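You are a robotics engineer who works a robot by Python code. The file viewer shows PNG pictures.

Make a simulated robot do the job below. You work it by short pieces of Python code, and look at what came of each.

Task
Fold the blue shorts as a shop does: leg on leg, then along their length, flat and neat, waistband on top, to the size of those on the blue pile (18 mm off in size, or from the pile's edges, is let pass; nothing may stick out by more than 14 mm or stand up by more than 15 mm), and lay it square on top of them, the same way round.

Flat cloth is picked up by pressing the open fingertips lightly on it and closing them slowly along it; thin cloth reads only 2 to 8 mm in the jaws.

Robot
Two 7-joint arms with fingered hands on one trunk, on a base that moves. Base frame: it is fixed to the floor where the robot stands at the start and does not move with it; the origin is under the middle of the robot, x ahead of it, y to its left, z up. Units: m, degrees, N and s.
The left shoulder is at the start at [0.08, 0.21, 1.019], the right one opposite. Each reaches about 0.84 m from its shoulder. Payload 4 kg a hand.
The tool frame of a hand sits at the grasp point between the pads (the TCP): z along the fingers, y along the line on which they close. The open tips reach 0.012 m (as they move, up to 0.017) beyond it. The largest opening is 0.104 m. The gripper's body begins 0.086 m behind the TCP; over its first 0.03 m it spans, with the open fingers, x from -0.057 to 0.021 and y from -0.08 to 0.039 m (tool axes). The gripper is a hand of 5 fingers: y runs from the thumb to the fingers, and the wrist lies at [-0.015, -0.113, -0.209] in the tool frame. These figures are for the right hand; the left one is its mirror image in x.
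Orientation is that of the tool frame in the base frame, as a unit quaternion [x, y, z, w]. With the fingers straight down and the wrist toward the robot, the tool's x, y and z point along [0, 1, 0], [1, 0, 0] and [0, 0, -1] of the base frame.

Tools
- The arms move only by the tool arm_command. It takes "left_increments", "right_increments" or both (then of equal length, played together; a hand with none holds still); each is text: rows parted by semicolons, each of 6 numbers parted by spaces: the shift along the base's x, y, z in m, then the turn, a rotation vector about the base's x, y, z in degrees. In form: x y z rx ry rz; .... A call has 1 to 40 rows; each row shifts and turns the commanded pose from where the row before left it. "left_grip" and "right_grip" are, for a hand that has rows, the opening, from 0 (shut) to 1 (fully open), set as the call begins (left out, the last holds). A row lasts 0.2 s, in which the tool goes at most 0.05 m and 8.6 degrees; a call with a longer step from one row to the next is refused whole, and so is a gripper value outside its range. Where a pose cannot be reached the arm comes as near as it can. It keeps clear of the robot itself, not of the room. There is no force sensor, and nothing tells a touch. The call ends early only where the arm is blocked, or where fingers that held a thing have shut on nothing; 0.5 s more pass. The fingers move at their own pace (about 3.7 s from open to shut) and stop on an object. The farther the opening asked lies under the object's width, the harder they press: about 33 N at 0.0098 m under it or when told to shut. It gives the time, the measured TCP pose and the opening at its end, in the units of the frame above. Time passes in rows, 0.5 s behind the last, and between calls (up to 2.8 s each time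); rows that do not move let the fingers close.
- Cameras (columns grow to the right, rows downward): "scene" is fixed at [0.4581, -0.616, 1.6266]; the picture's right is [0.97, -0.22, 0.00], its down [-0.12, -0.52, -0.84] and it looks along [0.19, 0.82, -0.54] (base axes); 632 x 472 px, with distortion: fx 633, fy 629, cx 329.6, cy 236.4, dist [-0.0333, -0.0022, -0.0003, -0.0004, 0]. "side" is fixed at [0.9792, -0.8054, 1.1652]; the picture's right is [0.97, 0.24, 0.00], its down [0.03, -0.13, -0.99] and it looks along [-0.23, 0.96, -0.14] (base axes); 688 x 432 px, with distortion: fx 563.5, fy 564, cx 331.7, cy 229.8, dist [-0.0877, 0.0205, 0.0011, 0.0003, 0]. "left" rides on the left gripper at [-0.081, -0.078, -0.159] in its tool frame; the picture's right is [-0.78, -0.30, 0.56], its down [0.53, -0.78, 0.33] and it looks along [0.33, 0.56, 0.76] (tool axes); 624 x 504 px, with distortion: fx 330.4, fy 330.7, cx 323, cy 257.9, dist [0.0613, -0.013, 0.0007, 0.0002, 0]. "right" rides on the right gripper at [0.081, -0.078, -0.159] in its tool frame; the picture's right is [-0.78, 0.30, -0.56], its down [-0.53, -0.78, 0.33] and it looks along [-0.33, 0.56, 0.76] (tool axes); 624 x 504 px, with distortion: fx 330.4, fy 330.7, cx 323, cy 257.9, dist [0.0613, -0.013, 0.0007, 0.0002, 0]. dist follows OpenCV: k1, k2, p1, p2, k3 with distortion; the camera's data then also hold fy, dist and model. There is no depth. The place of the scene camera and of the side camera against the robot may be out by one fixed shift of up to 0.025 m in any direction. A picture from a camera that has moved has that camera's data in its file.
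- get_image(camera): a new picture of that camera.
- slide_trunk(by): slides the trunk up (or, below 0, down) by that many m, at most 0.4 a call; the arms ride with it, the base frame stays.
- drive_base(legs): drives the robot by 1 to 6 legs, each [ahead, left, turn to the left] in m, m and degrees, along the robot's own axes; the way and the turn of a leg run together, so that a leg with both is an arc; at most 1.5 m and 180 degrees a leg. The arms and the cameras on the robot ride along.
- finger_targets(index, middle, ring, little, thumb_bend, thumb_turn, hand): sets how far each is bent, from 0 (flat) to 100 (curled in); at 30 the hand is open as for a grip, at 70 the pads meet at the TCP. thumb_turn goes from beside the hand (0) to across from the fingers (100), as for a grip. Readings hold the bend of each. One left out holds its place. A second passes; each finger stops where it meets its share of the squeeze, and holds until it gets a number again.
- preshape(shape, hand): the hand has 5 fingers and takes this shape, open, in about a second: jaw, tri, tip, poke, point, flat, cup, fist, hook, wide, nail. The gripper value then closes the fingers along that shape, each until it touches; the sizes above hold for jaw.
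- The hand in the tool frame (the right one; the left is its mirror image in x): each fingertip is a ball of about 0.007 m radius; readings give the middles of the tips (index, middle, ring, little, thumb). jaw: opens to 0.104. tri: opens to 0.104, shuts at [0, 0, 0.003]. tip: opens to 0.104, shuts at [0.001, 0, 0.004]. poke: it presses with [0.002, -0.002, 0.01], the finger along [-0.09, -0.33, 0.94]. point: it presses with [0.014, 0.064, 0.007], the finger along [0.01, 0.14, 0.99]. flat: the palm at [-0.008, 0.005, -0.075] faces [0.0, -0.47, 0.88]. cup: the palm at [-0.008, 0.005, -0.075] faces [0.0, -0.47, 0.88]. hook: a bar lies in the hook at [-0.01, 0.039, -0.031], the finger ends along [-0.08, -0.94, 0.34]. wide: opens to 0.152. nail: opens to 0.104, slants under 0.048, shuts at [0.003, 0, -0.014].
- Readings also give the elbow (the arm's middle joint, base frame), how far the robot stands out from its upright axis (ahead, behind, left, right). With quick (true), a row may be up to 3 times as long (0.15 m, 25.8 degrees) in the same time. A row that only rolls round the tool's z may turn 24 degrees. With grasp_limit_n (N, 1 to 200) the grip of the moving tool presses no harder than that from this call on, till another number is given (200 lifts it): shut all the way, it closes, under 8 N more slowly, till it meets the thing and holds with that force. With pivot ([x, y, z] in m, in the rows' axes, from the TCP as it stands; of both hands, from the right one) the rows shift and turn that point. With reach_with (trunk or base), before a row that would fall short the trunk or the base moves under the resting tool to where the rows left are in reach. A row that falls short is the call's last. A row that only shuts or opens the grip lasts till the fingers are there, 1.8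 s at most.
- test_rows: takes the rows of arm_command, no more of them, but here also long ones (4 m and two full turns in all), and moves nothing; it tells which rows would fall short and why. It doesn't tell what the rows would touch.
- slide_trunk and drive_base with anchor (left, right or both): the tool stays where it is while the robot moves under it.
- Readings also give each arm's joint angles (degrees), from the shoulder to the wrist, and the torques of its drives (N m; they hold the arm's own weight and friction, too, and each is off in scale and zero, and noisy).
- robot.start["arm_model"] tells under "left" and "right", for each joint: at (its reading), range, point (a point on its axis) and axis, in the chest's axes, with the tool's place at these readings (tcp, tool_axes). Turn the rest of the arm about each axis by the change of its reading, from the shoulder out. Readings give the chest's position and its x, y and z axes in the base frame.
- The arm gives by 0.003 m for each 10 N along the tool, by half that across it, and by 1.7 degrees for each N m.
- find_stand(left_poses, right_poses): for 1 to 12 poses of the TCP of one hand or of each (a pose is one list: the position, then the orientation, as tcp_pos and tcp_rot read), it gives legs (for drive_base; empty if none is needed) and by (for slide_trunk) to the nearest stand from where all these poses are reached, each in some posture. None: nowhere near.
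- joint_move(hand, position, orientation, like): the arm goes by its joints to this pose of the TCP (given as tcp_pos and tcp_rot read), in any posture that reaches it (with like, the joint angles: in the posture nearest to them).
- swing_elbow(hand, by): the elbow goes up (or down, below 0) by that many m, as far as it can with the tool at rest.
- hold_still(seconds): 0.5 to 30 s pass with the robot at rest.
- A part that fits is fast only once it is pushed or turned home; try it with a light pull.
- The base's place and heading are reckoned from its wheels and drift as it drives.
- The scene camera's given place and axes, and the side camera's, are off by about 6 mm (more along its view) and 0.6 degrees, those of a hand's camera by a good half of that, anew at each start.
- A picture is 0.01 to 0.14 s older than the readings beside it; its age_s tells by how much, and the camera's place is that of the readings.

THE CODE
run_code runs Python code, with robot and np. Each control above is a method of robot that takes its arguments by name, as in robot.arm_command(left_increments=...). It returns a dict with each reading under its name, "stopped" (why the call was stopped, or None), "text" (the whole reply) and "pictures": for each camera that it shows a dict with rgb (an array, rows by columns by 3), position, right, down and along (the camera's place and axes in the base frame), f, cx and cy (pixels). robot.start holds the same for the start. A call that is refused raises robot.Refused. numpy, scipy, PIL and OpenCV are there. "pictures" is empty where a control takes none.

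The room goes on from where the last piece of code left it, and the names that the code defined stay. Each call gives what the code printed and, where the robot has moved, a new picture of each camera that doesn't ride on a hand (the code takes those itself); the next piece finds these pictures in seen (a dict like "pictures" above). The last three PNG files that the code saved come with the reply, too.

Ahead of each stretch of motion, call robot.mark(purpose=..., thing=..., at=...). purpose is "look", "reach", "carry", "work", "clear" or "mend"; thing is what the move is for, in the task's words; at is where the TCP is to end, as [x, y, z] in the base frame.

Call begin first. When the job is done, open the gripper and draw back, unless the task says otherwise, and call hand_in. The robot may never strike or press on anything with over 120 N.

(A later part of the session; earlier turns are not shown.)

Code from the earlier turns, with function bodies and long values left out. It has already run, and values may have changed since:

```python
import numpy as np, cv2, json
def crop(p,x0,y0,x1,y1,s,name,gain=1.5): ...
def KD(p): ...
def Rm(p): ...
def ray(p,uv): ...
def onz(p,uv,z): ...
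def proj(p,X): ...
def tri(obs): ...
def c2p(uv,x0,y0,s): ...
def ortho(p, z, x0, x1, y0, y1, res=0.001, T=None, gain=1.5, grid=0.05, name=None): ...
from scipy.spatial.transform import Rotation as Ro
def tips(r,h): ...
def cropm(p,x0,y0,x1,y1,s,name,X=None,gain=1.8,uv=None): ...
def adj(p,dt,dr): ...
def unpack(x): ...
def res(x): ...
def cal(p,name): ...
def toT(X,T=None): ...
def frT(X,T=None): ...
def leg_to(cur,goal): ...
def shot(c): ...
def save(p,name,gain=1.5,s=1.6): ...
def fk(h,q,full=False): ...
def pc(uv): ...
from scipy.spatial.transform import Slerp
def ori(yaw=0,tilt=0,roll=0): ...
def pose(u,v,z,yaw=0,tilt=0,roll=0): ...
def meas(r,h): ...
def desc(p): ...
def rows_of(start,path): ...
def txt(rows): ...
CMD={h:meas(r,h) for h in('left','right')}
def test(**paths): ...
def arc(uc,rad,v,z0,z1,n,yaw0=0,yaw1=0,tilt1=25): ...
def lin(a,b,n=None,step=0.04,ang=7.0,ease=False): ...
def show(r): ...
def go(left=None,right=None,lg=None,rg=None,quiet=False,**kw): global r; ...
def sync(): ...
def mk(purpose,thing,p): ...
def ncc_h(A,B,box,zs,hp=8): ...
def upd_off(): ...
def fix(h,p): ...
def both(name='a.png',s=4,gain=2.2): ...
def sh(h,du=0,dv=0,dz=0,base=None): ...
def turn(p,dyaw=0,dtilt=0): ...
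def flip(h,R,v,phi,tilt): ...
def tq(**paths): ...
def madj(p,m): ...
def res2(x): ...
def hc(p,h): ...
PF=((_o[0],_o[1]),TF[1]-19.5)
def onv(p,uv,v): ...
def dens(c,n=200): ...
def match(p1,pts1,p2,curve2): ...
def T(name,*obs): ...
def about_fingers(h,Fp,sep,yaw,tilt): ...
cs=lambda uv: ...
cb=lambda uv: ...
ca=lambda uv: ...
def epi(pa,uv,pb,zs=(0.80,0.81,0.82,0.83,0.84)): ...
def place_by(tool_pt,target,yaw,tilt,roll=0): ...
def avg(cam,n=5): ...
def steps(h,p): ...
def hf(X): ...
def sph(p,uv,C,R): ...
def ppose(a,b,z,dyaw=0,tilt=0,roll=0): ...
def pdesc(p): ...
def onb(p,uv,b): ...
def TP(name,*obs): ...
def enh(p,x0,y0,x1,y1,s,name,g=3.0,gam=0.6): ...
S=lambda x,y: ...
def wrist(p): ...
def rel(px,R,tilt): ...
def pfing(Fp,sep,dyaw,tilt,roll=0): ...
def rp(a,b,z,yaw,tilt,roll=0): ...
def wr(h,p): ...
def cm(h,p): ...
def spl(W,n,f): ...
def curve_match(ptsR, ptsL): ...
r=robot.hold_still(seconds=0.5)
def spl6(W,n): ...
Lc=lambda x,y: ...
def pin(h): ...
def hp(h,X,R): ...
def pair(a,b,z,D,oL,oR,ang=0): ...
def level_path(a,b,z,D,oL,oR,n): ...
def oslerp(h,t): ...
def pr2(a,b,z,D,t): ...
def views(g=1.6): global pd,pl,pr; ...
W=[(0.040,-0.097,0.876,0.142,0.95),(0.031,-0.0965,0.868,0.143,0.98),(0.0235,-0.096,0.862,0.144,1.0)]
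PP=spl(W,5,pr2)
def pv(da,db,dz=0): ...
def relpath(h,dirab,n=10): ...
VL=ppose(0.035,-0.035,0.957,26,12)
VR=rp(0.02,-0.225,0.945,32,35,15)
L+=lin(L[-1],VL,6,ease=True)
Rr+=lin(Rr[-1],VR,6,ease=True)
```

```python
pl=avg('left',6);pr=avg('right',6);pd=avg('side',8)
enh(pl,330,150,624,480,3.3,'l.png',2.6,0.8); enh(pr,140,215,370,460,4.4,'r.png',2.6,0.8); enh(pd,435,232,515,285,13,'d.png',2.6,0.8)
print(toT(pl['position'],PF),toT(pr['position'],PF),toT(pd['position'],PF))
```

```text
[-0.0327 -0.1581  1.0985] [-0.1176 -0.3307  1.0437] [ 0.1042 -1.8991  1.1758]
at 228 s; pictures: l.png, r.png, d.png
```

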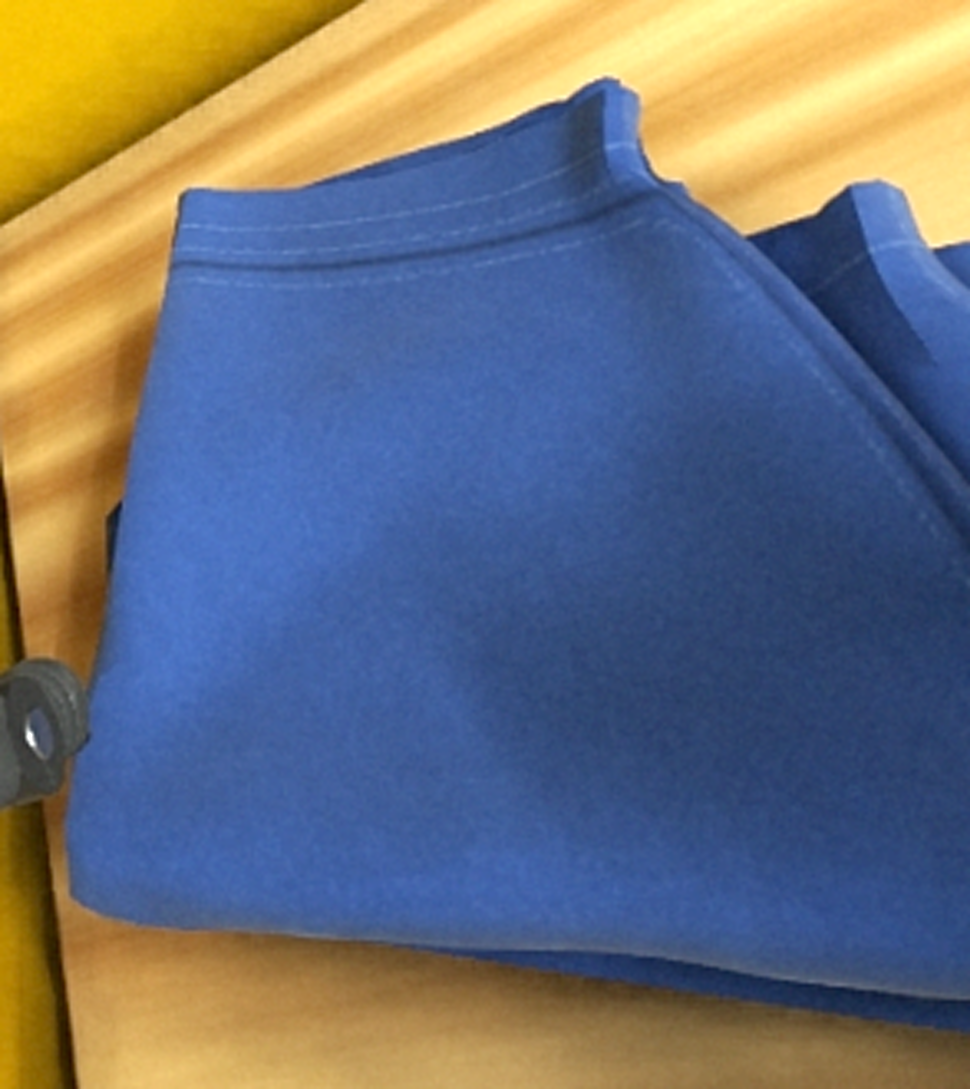

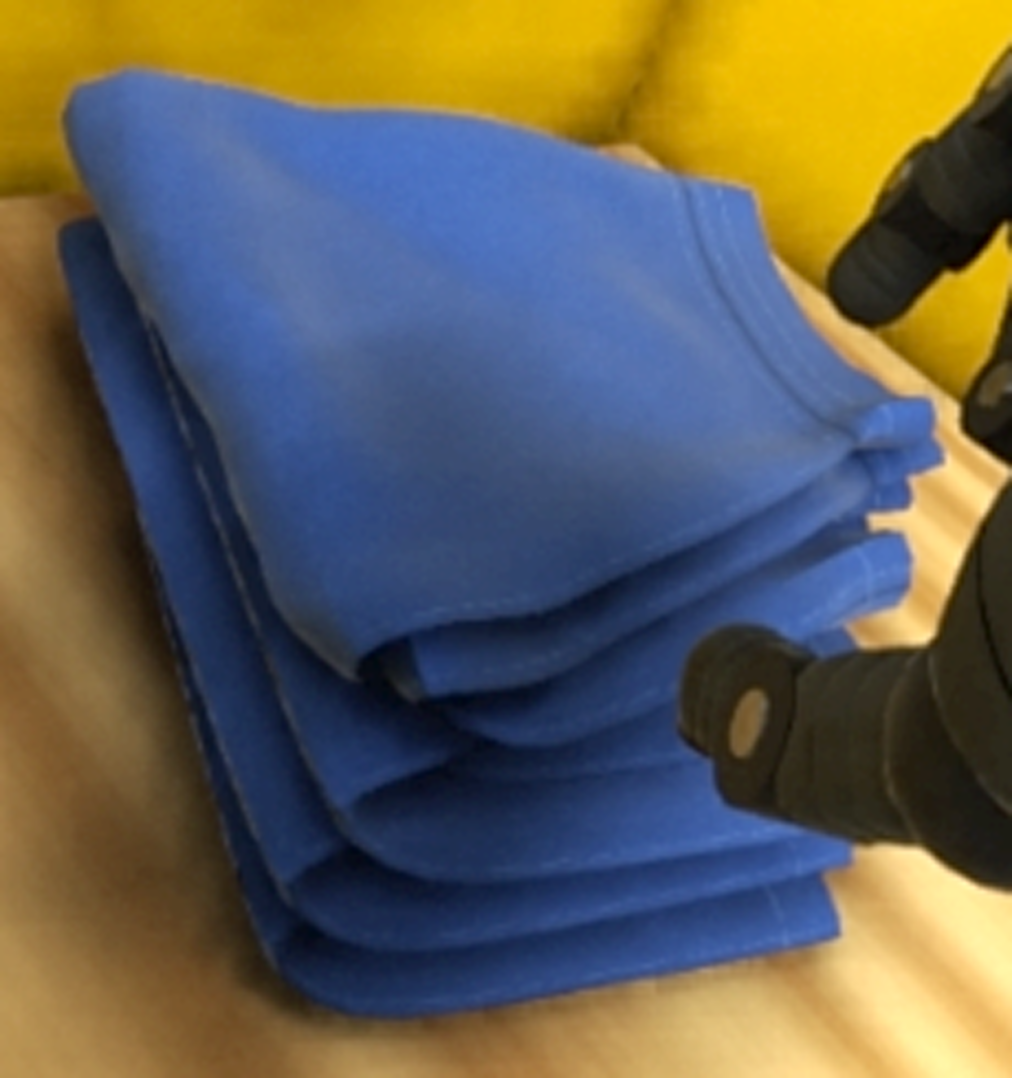

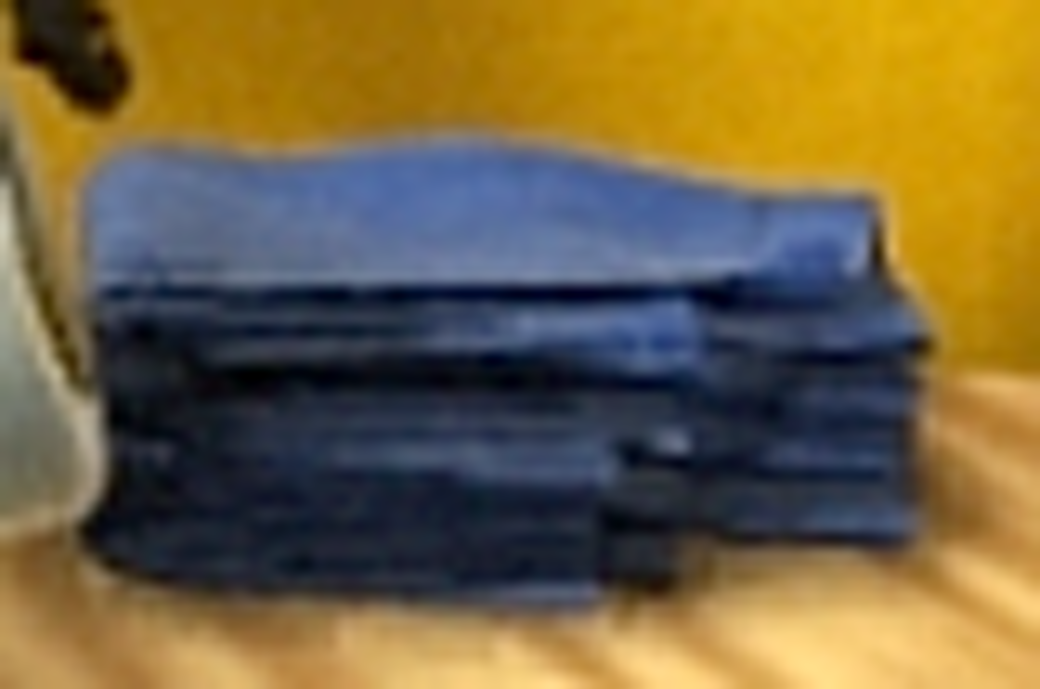

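```python
cl=lambda x,y:(pl,c2p((x,y),330,150,3.3)); cr=lambda x,y:(pr,c2p((x,y),140,215,4.4)); cd=lambda x,y:(pd,np.array(c2p((x,y),435,232,13))+[3.3,2.4])
TP('WC',cl(183,190),cr(753,190)); TP('WCseam',cl(170,266),cr(682,178)); TP('Wcrest',cl(607,78),cr(929,399)); TP('Wseam',cl(660,195),cr(858,437))
TP('hemcrest',cl(872,182),cr(900,533)); TP('hemcrest2',cl(890,243),cr(866,548))
TP('FC',cl(68,870),cr(66,105));TP('FCtop',cl(68,800),cr(130,70))
for nm,(x,y),b in(('hump',(470,135),-0.008),('FC',(150,143),-0.005),('dip',(280,158),-0.005),('WC',(872,198),-0.015),('w',(740,192),-0.012),('sideedge',(400,288),-0.155),('sideedge0',(110,288),-0.17),('inner',(928,345),-0.131),('hem',(695,300),-0.19),('hemlow',(695,372),-0.205)):
    print(nm,onb(*cd(x,y),b))
for x,y in((130,70),(200,82),(310,106),(420,112),(490,118),(560,138),(620,158),(682,178)): print((x,y),onb(*cr(x,y),-0.008))
for nm,(x,y),z in(('FOtop',(358,665),0.862),('FO2',(425,698),0.856),('FO3',(530,745),0.848),('pileFO',(347,812),0.838),('hem',(912,592),0.85),('innerW',(942,462),0.855),('pileW',(910,500),0.84)):
    print(nm,toT(onz(*cr(x,y),z)[0],PF))
for nm,(x,y),z in(('crotch',(108,515),0.848),('fold1',(400,942),0.858),('fold2',(700,962),0.858),('fold3',(960,998),0.858)):
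    print(nm,toT(onz(*cl(x,y),z)[0],PF))
```

```text
WC [ 0.1886 -0.0129  0.8687] [0.0006 0.0006]
WCseam [ 0.1601 -0.0114  0.8687] [0.0007 0.0007]
Wcrest [ 0.1732 -0.1276  0.8771] [0.0013 0.0013]
Wseam [ 0.1436 -0.1345  0.87  ] [0.0004 0.0004]
hemcrest [ 0.1334 -0.1676  0.8704] [0.0009 0.0009]
hemcrest2 [ 0.1218 -0.1686  0.8675] [0.0003 0.0003]
FC [-0.0072  0.0098  0.8525] [0.002 0.002]
FCtop [0.004  0.0025 0.8681] [0.0041 0.0041]
hump [ 0.0873 -0.008   0.8768]
FC [ 0.0068 -0.005   0.8702]
dip [ 0.0399 -0.005   0.868 ]
WC [ 0.187  -0.015   0.8668]
w [ 0.1547 -0.012   0.8662]
sideedge [ 0.074  -0.155   0.8627]
sideedge0 [ 0.0073 -0.17    0.8618]
inner [ 0.1964 -0.131   0.8514]
hem [ 0.1411 -0.19    0.8698]
hemlow [ 0.1415 -0.205   0.8559]
(130, 70) [-0.0041 -0.008   0.8748]
(200, 82) [ 0.012  -0.008   0.8745]
(310, 106) [ 0.0401 -0.008   0.8725]
(420, 112) [ 0.0696 -0.008   0.8757]
(490, 118) [ 0.0904 -0.008   0.8772]
(560, 138) [ 0.1148 -0.008   0.8743]
(620, 158) [ 0.138  -0.008   0.8707]
(682, 178) [ 0.1639 -0.008   0.8668]
FOtop [-0.0007 -0.179   0.862 ]
FO2 [ 0.0123 -0.1827  0.856 ]
FO3 [ 0.0333 -0.1897  0.848 ]
pileFO [ 0.003  -0.1887  0.838 ]
hem [ 0.1501 -0.1677  0.85  ]
innerW [ 0.1917 -0.1282  0.855 ]
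pileW [ 0.1898 -0.1271  0.84  ]
crotch [0.09   0.0133 0.848 ]
fold1 [-0.0105 -0.0726  0.858 ]
fold2 [-0.0062 -0.1213  0.858 ]
fold3 [-0.0058 -0.1531  0.858 ]
at 228 s; pictures: none, as the robot has not moved
```

```python
pl0,pr0,pd0=pl,pr,pd
VL=ppose(0.085,-0.085,0.957,26,14); VR=rp(0.085,-0.295,0.93,42,40,8)
L=lin(CMD['left'],VL,6,ease=True); Rr=lin(CMD['right'],VR,6,ease=True)
print(steps('left',L),steps('right',Rr)); print(np.round(cm('left',VL),3),np.round(cm('right',VR),3),np.round(wr('left',VL),3),np.round(wr('right',VR),3))
if tq(left=L,right=Rr):
    mk('reach','waistband corner and hem of the blue shorts',VL)
    go(left=L,right=Rr,lg=0.32,rg=0.32)
    pl=avg('left',6);pr=avg('right',6); save(pl,'l.png',2.2); save(pr,'r.png',2.2)
    ortho(pl,0.855,-0.04,0.24,-0.25,0.04,0.0003,PF,gain=2.6,name='o.png')
```

```text
(0.40000153928907084, np.float64(0.014142135623730958)) (1.8822784678169935, np.float64(0.019339079605813783))
[0.177 0.513 1.092] [0.047 0.339 1.009] [0.12  0.603 1.132] [0.078 0.229 1.014]
every row is in reach
t 229.3 stopped None
left [ 0.2805  0.6058  0.9586  6.4813 13.7302  0.0237] err [-0.3 -0.2  1.6] w 0.0301 bend [57.0, 93.0, 95.0, 96.0, 58.0, 100.0] elbow [-0.097  0.463  0.976]
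    q [31.3, 48.6, -9.4, 70.6, -150.5, 72.1, 155.3] tq [0.21, 14.53, 1.19, 5.44, 0.43, -1.08, -0.02]
right [ 0.2088  0.4067  0.9308 42.1693 39.9627  7.821 ] err [-1.8 -1.3  0.8] w 0.0332 bend [57.0, 93.0, 95.0, 96.0, 57.0, 100.0] elbow [-0.039 -0.036  0.921]
    q [-18.8, 29.8, -34.0, 80.2, -15.8, -32.2, 38.2] tq [-0.73, 14.2, 0.64, 7.51, -0.21, 0.69, -0.03]
at 229 s; pictures: scene, side, l.png, r.png, o.png
```

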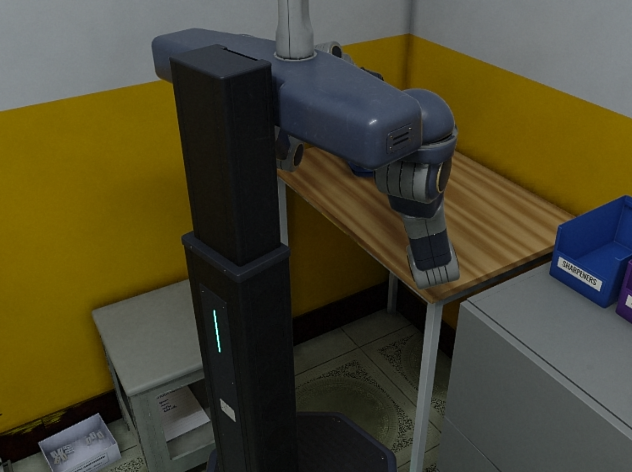

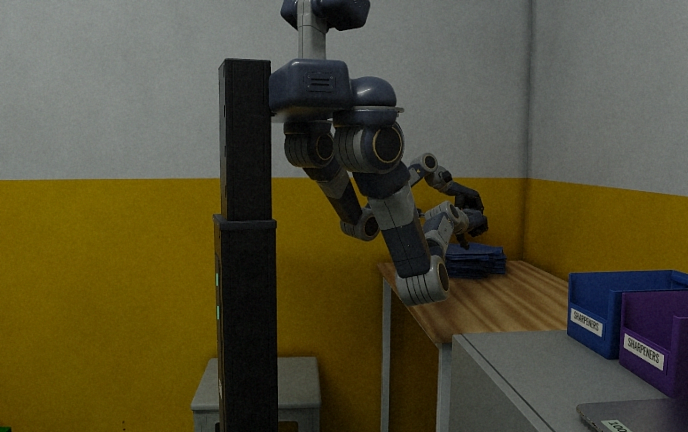

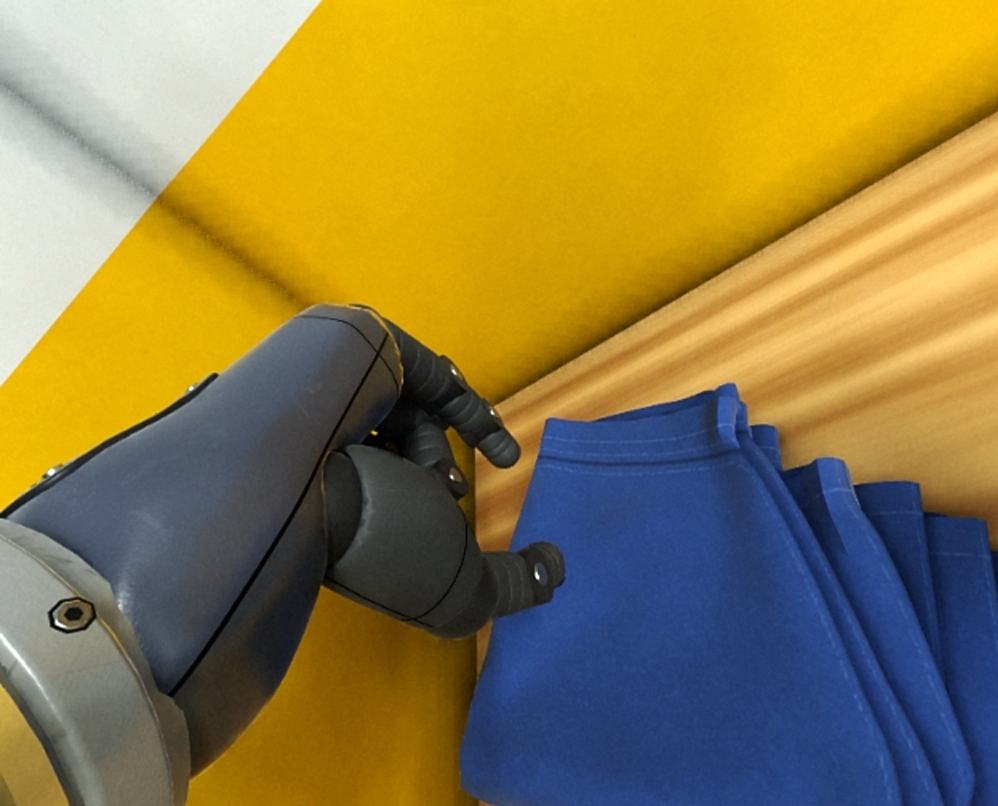

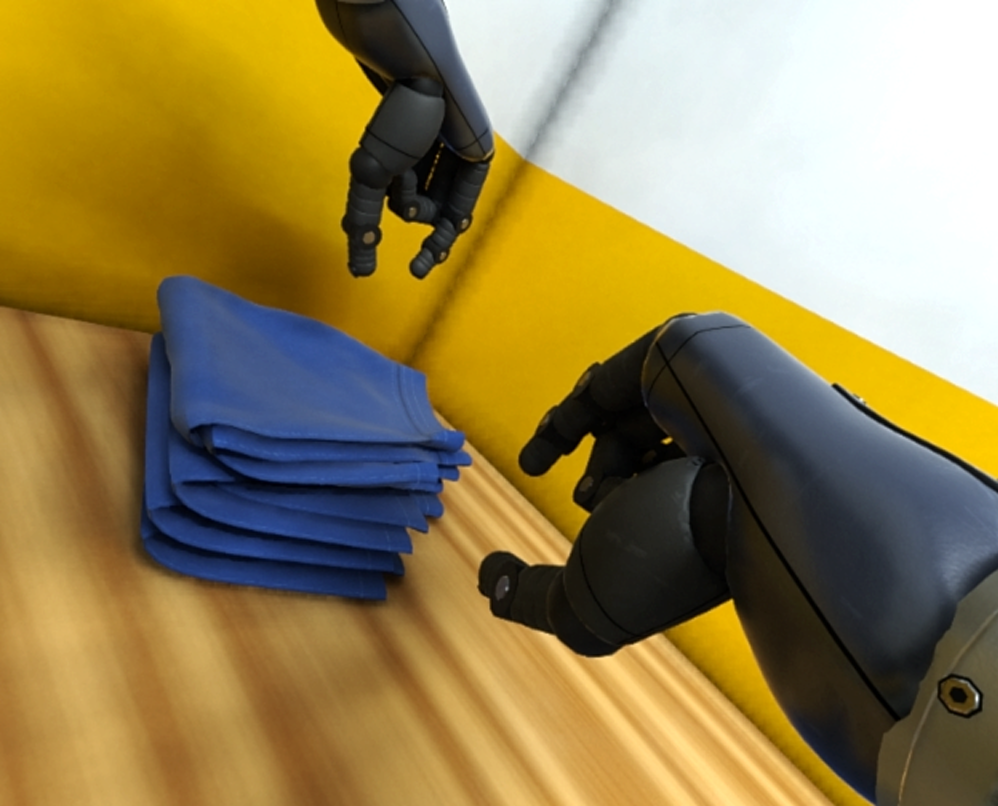

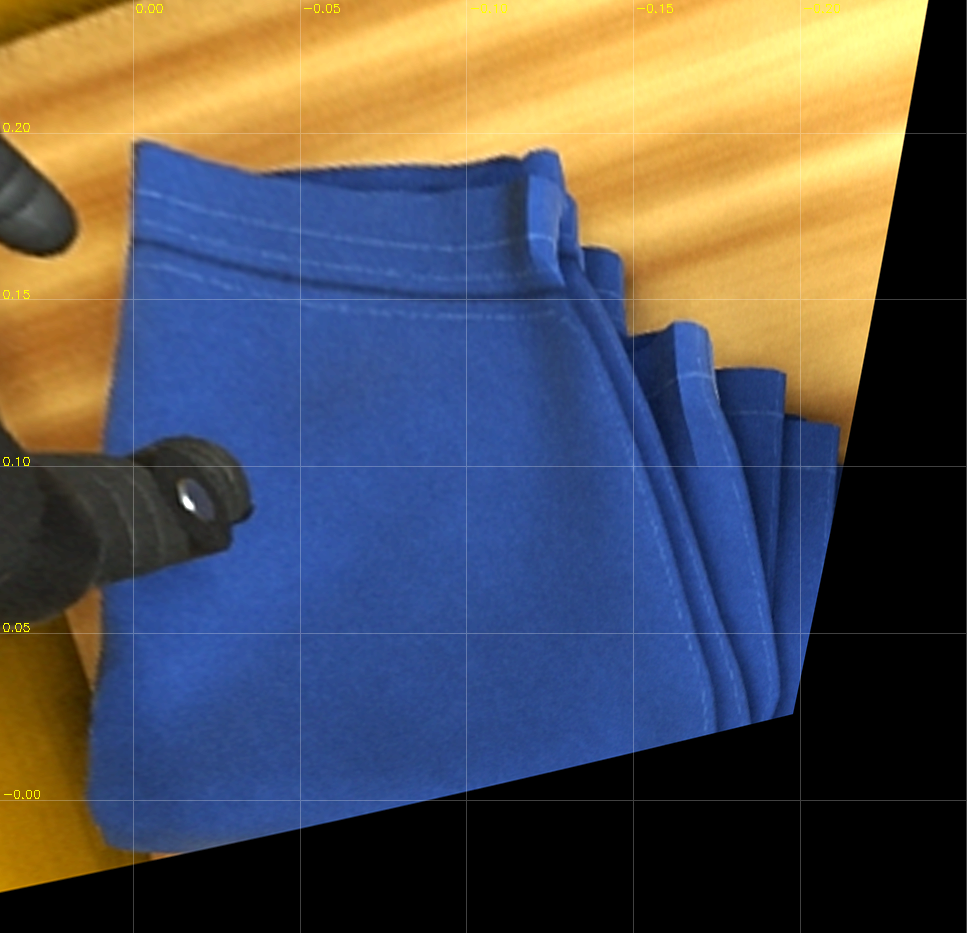

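```python
pl=avg('left',8);pr=avg('right',10)
enh(pr,85,160,305,385,4.8,'r.png',3.0,0.75); enh(pr,190,255,305,345,9,'r2.png',3.4,0.75); enh(pl,430,225,624,420,5,'l.png',3,0.75)
```

```text
at 229 s; pictures: r.png, r2.png, l.png
```

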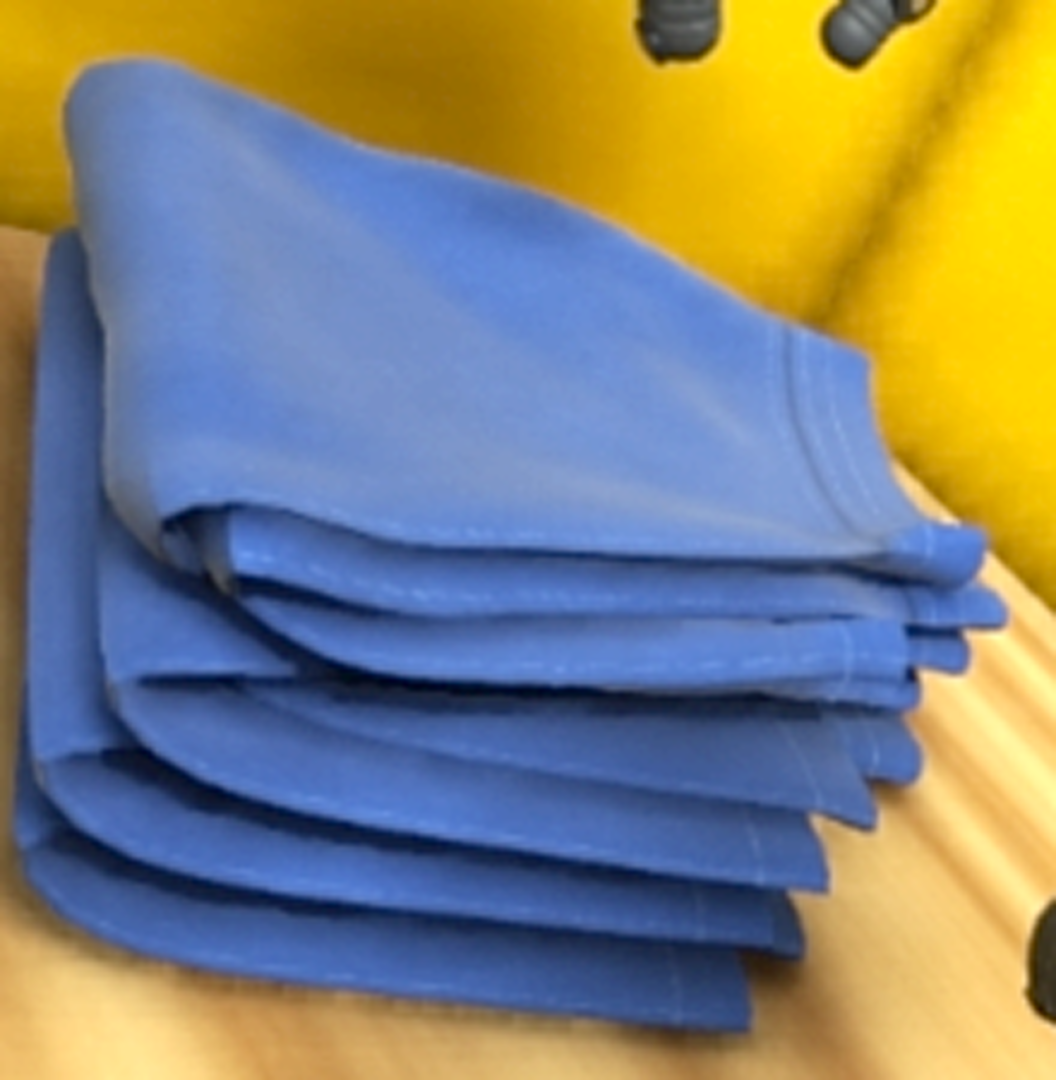

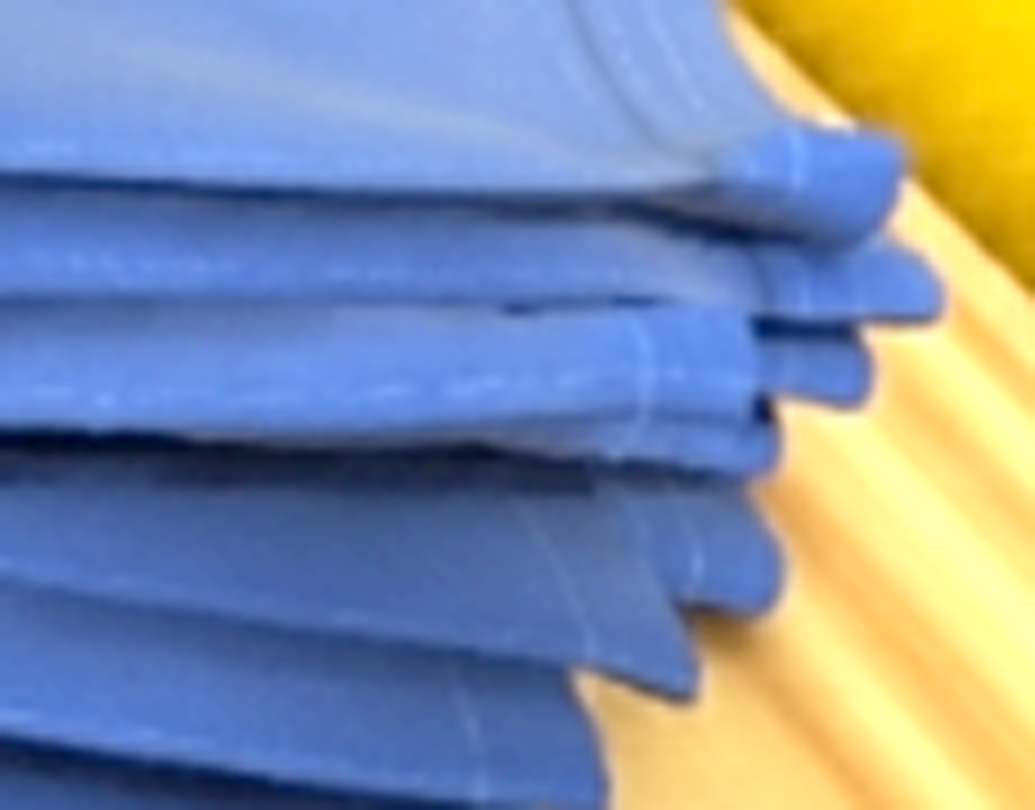

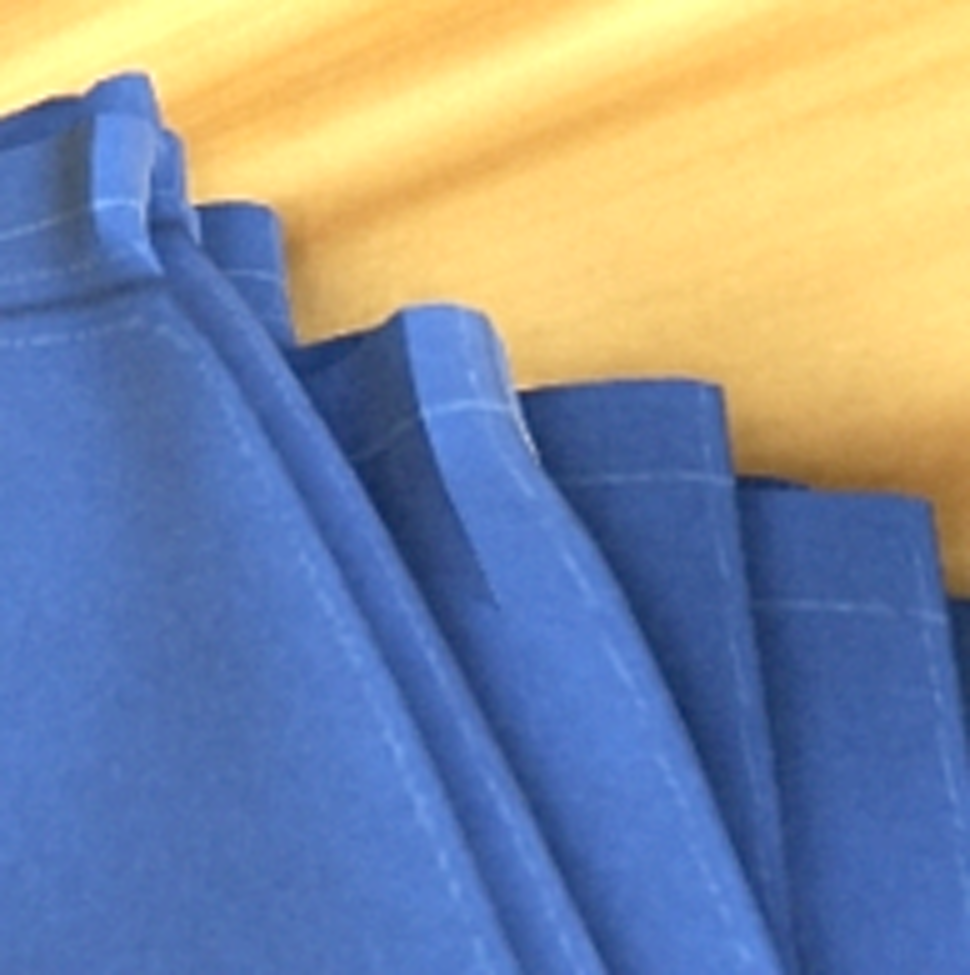

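```python
cl=lambda x,y:(pl,c2p((x,y),430,225,5)); cr=lambda x,y:(pr,c2p((x,y),190,255,9))
TP('hem crest top end',cl(440,305),cr(750,312)); TP('hem crest top stitch',cl(445,408),cr(640,310))
TP('hem outer end',cl(492,320),cr(752,405)); TP('hem outer stitch',cl(510,410),cr(648,400))
TP('low hem end',cl(505,360),cr(770,465)); TP('low hem stitch',cl(528,430),cr(640,465))
TP('pile inner hem',cl(722,385),cr(695,697)); TP('pile inner hem stitch',cl(733,480),cr(592,655)); TP('pile outer hem',cl(932,500),(pr,c2p((828,890),85,160,4.8)))
TP('wcrest end',cl(125,116),cr(895,140)); TP('wcrest stitch',cl(122,205),cr(797,130)); TP('w seam',cl(160,277),cr(715,182)); TP('w low corner',cl(150,185),cr(850,243))
TP('inner waist corner',cl(152,85),cr(942,310));TP('inner waist seam',cl(172,232),cr(770,312))
for x in (100,300,500):
    print(x,onb(*cr(x,190),-0.15),onb(*cr(x,303),-0.16),onb(*cr(x,430),-0.18))
```

```text
hem crest top end [ 0.1343 -0.1697  0.8709] [0.0003 0.0003]
hem crest top stitch [ 0.1218 -0.1684  0.8671] [0.0002 0.0002]
hem outer end [ 0.1371 -0.1741  0.8618] [0.0006 0.0006]
hem outer stitch [ 0.1246 -0.1744  0.8598] [0.0004 0.0004]
low hem end [ 0.1381 -0.1756  0.8554] [0.0045 0.0045]
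low hem stitch [ 0.1263 -0.1753  0.852 ] [0.0015 0.0015]
pile inner hem [ 0.1363 -0.1949  0.8372] [0. 0.]
pile inner hem stitch [ 0.1216 -0.1942  0.8402] [0.0001 0.0001]
pile outer hem [ 0.1201 -0.2124  0.8349] [0. 0.]
wcrest end [ 0.1679 -0.1324  0.8793] [0.0005 0.0005]
wcrest stitch [ 0.1546 -0.1308  0.8759] [0.0001 0.0001]
w seam [ 0.1465 -0.1332  0.867 ] [0.0001 0.0001]
w low corner [ 0.1687 -0.131   0.8623] [0.0021 0.0021]
inner waist corner [ 0.1919 -0.1285  0.8552] [0.0007 0.0007]
inner waist seam [ 0.1662 -0.1294  0.849 ] [0.0009 0.0009]
100 [ 0.0693 -0.15    0.8556] [ 0.0706 -0.16    0.8486] [ 0.0673 -0.18    0.8471]
300 [ 0.089  -0.15    0.8612] [ 0.0902 -0.16    0.8536] [ 0.0862 -0.18    0.8513]
500 [ 0.1103 -0.15    0.8673] [ 0.1115 -0.16    0.8591] [ 0.1067 -0.18    0.8559]
at 229 s; pictures: none, as the robot has not moved
```

```python
def can(h,P,base=None):
    path=lin(CMD[h],P,4)
    t=robot.test_rows(**{h+'_increments':txt(rows_of(CMD[h],path))})
    return 'every row' in t['text']
for nm,X in(('hem',(0.118,-0.166,0.856)),('waist',(0.172,-0.128,0.865))):
    print(nm)
    for yaw in (50,60,70):
        for tilt in (25,35,45):
            print(yaw,tilt,[ (ro,int(can('right',rp(*X,yaw,tilt,ro)))) for ro in (0,-15,-30,-45)])
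for tilt in (10,20,30):
    print(tilt,[(yaw,int(can('left',rp(0.172,-0.028,0.862,yaw,tilt,0)))) for yaw in(-15,-5,5,15)])
```

```text
hem
50 25 [(0, 1), (-15, 0), (-30, 0), (-45, 0)]
50 35 [(0, 1), (-15, 1), (-30, 0), (-45, 0)]
50 45 [(0, 1), (-15, 1), (-30, 0), (-45, 0)]
60 25 [(0, 1), (-15, 1), (-30, 0), (-45, 0)]
60 35 [(0, 1), (-15, 1), (-30, 1), (-45, 0)]
60 45 [(0, 1), (-15, 1), (-30, 0), (-45, 0)]
70 25 [(0, 0), (-15, 1), (-30, 1), (-45, 0)]
70 35 [(0, 0), (-15, 1), (-30, 1), (-45, 0)]
70 45 [(0, 0), (-15, 1), (-30, 1), (-45, 0)]
waist
50 25 [(0, 0), (-15, 0), (-30, 0), (-45, 0)]
50 35 [(0, 0), (-15, 0), (-30, 0), (-45, 0)]
50 45 [(0, 0), (-15, 0), (-30, 0), (-45, 0)]
60 25 [(0, 0), (-15, 0), (-30, 0), (-45, 0)]
60 35 [(0, 0), (-15, 0), (-30, 0), (-45, 0)]
60 45 [(0, 0), (-15, 0), (-30, 0), (-45, 0)]
70 25 [(0, 0), (-15, 0), (-30, 0), (-45, 0)]
70 35 [(0, 0), (-15, 0), (-30, 0), (-45, 0)]
70 45 [(0, 0), (-15, 0), (-30, 0), (-45, 0)]
10 [(-15, 0), (-5, 0), (5, 1), (15, 1)]
20 [(-15, 0), (-5, 1), (5, 1), (15, 1)]
30 [(-15, 0), (-5, 1), (5, 1), (15, 1)]
at 229 s; pictures: scene, side
```

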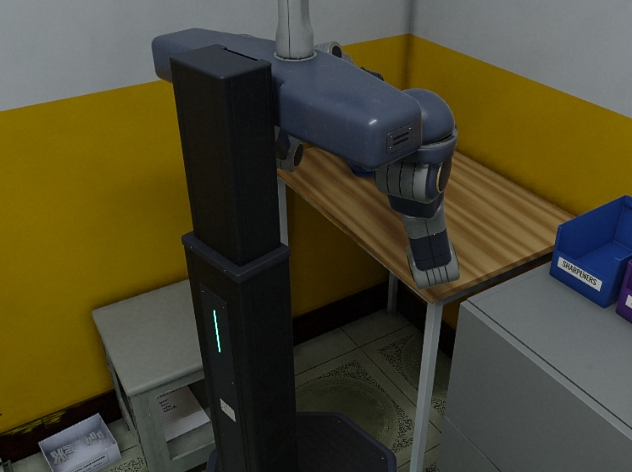

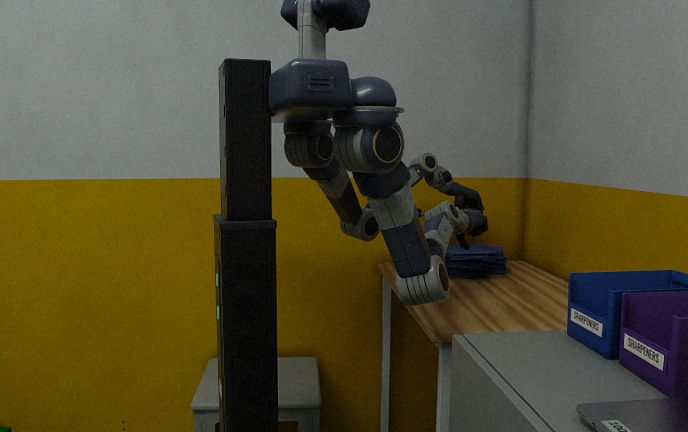

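```python
upd_off()
def ltips(h):
    m=meas(r,h); return m[1].inv().apply(tips(r,h)-m[0])
def tpose(h,X,o,tool_pt):
    Rq=ori(*o); return fix(h,(np.array(frT(X,PF))-Rq.apply(tool_pt),Rq))
thR=ltips('right')[4]; print(ltips('right')[[0,4]])
oR=(65,32,-12); oL=(4,15,0); thL=np.array([0,-0.008,0.003])
R1=tpose('right',(0.116,-0.197,0.878),oR,thR); R2=tpose('right',(0.117,-0.191,0.8525),oR,thR)
L1=tpose('left',(0.165,-0.021,0.892),oL,thL); L2=tpose('left',(0.166,-0.021,0.8545),oL,thL)
Rr=lin(CMD['right'],R1,8,ease=True)+lin(R1,R2,4,ease=True); L=lin(CMD['left'],L1,7,ease=True)+lin(L1,L2,5,ease=True)
print(steps('left',L),steps('right',Rr)); print(np.round(cm('left',L2),3),np.round(cm('right',R2),3),np.round(wr('left',L2),3),np.round(wr('right',R2),3))
if tq(left=L,right=Rr):
    mk('reach','hem corners of the blue shorts (left hand pins the waistband)',R2)
    go(left=L,right=Rr,lg=0.0)
    for h in('left','right'): print(h,np.round([toT(x,PF) for x in tips(r,h)[[0,4]]],4))
    views(2.2)
```

```text
[[-0.0001  0.0241  0.0044]
 [-0.0004 -0.024   0.0028]]
(0.47045182051831996, np.float64(0.021956004833329355)) (3.2031015276063823, np.float64(0.019547760035402064))
[0.275 0.551 0.991] [0.124 0.435 0.943] [0.222 0.644 1.031] [0.171 0.34  0.983]
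every row is in reach
t 232.3 stopped None
left [ 0.3863  0.64    0.8616  3.874  15.1411 -0.1089] err [0.6 0.  3.7] w 0.0 bend [70.0, 100.0, 100.0, 100.0, 70.0, 100.0] elbow [-0.03   0.474  1.058]
    q [23.5, 68.1, -5.6, 14.0, -136.9, 40.5, 129.6] tq [0.42, 15.87, 0.75, 5.19, 0.33, -0.57, -0.05]
right [  0.2833   0.5135   0.8684  65.0305  31.9865 -12.0526] err [-1.2 -0.8  1.7] w 0.0334 bend [57.0, 93.0, 95.0, 96.0, 56.0, 100.0] elbow [0.034 0.071 1.032]
    q [-31.7, 61.1, -46.0, 23.4, 6.5, -10.0, 24.2] tq [-0.84, 20.06, 0.33, 5.77, 0.03, 0.41, -0.11]
left [[ 0.1773 -0.0183  0.8581]
 [ 0.1682 -0.0173  0.8582]]
right [[ 0.1214 -0.1489  0.8775]
 [ 0.1163 -0.1902  0.8534]]
at 232 s; pictures: scene, side, d.png, l.png, r.png
```

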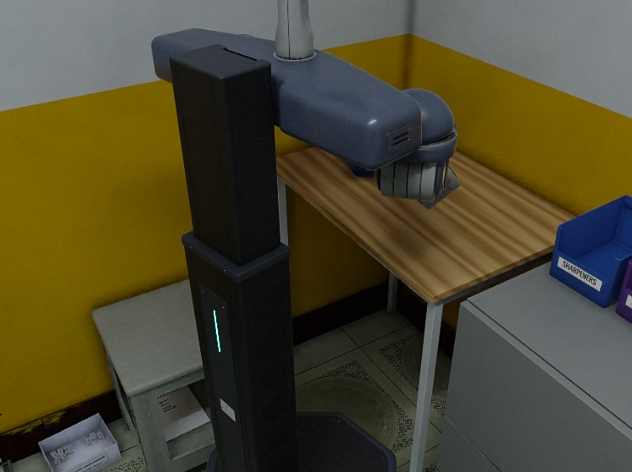

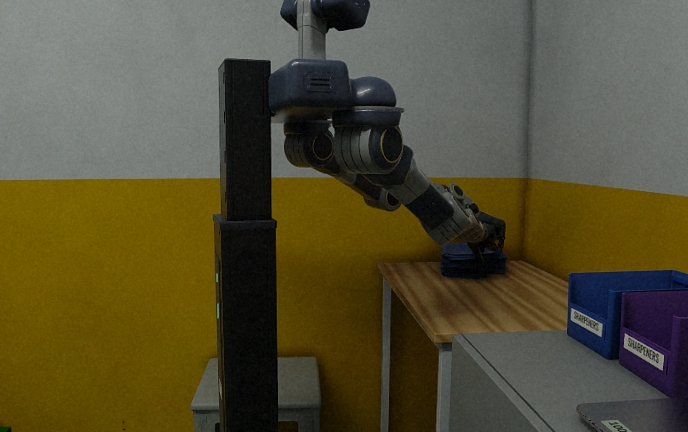

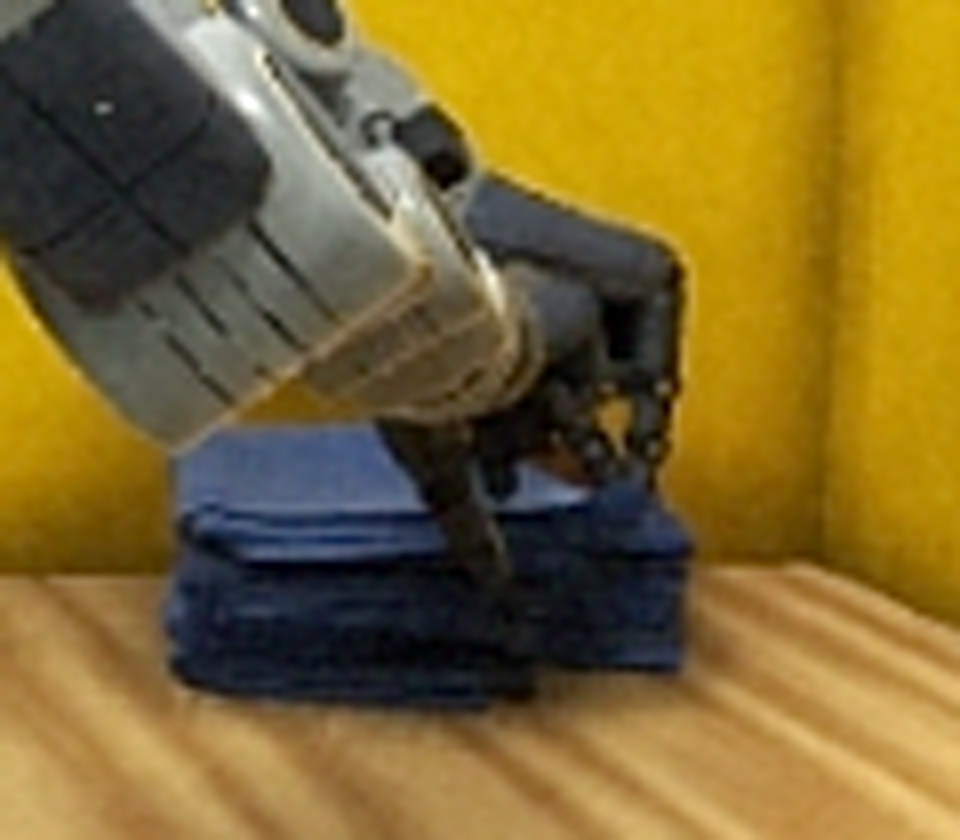

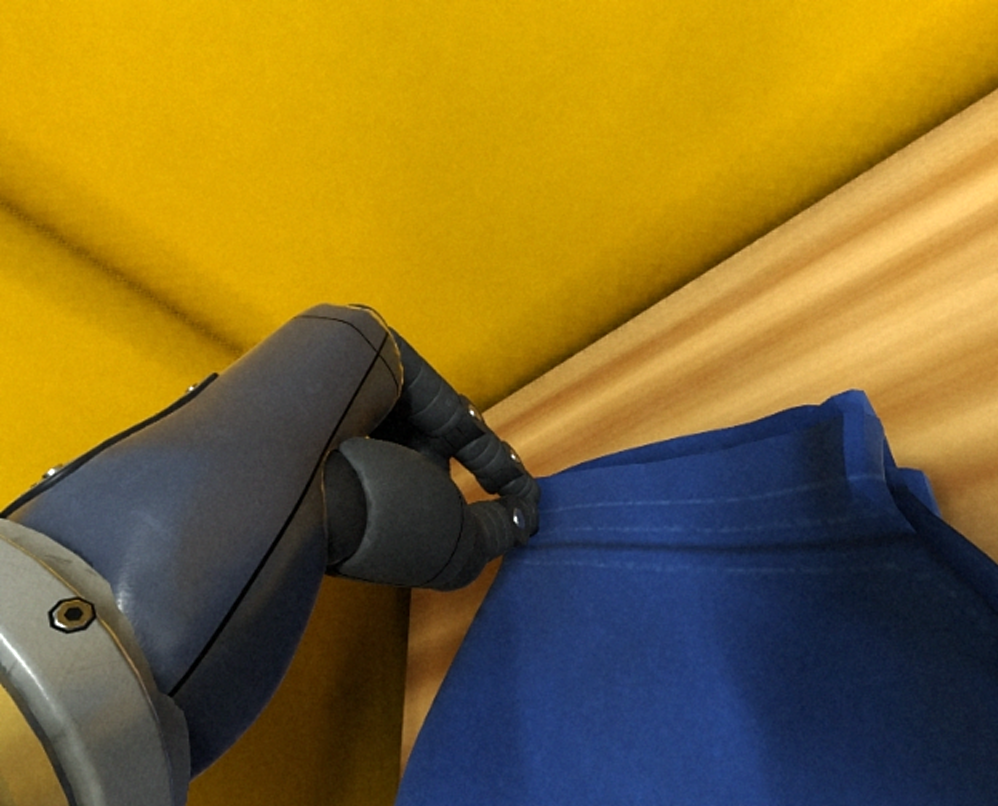

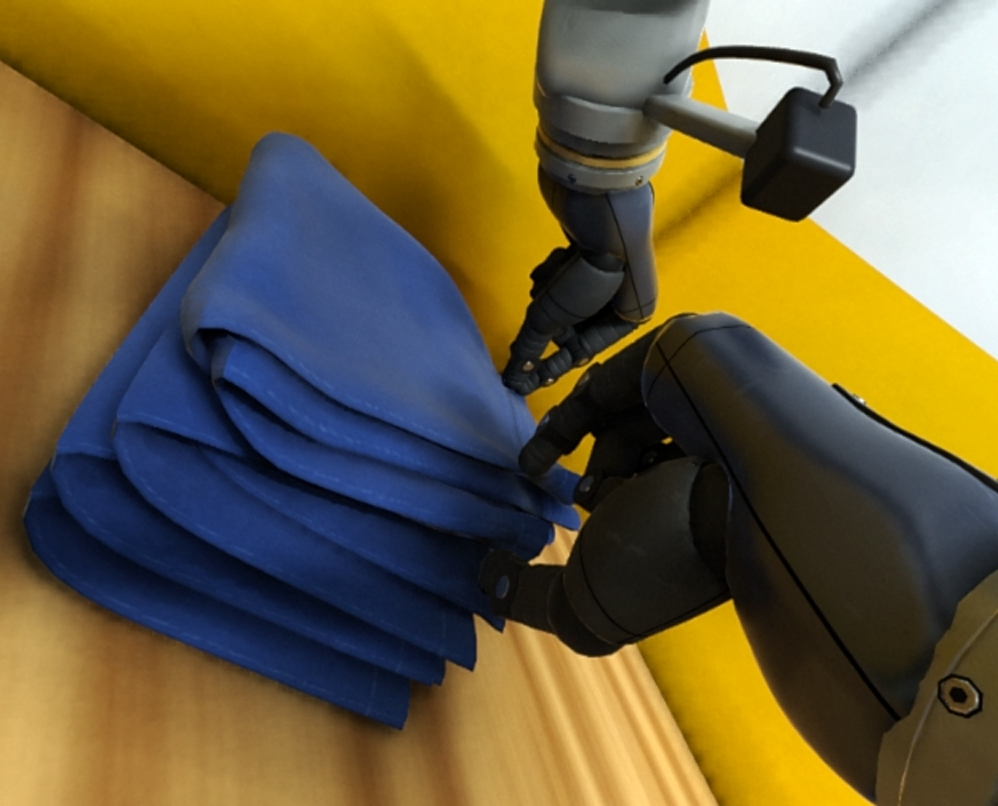

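```python
pr=avg('right',10); enh(pr,230,260,390,400,6.5,'r.png',4.5,0.7)
```

```text
at 232 s; pictures: r.png
```

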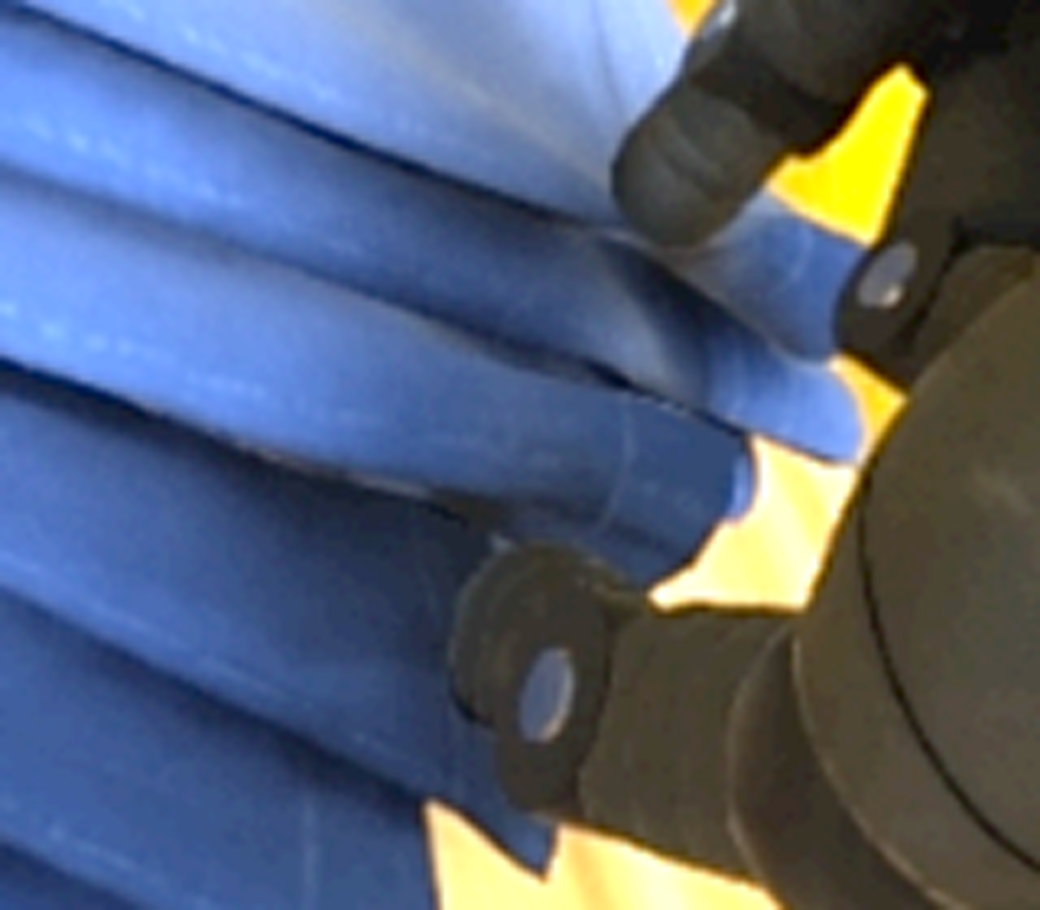

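```python
Rr=[]
bs=[-0.189,-0.187,-0.1845,-0.181,-0.178,-0.1755,-0.175,-0.175,-0.175]
for k,b in enumerate(bs):
    dist=max(0.018,0.048-0.0056*(k+1))
    Rr.append(tpose('right',(0.118,b,0.8495),oR,np.array([0,-dist/2,0.003])))
mk('work','hem corners of the blue shorts',Rr[-1])
go(right=Rr,rg=0.0,grasp_limit_n=10)
print(np.round([toT(x,PF) for x in tips(r,'right')[[0,4]]],4), np.linalg.norm(tips(r,'right')[0]-tips(r,'right')[4]))
pr=avg('right',10); enh(pr,230,260,390,400,6.5,'r.png',4.5,0.7)
```

```text
t 234.6 stopped None
left [ 0.3861  0.6402  0.8612  4.0327 14.9793 -0.0979] err [0.4 0.2 3.3] w 0.0 bend [70.0, 100.0, 100.0, 100.0, 70.0, 100.0] elbow [-0.029  0.475  1.059]
    q [23.6, 68.2, -5.5, 13.6, -136.7, 40.4, 129.3] tq [0.54, 15.41, 0.29, 5.74, 0.18, -0.38, 0.02]
right [  0.2841   0.516    0.8595  65.1335  32.0835 -11.9579] err [-1.5 -1.2  3.5] w 0.0 bend [66.0, 98.0, 100.0, 100.0, 70.0, 100.0] elbow [0.029 0.079 1.034]
    q [-33.6, 61.8, -44.3, 18.9, 4.7, -7.2, 25.1] tq [-0.91, 17.37, 0.05, 4.11, -0.07, 0.24, -0.09]
[[ 0.1194 -0.1608  0.8586]
 [ 0.1203 -0.1741  0.8529]] 0.014518264359075455
at 235 s; pictures: scene, side, r.png
```

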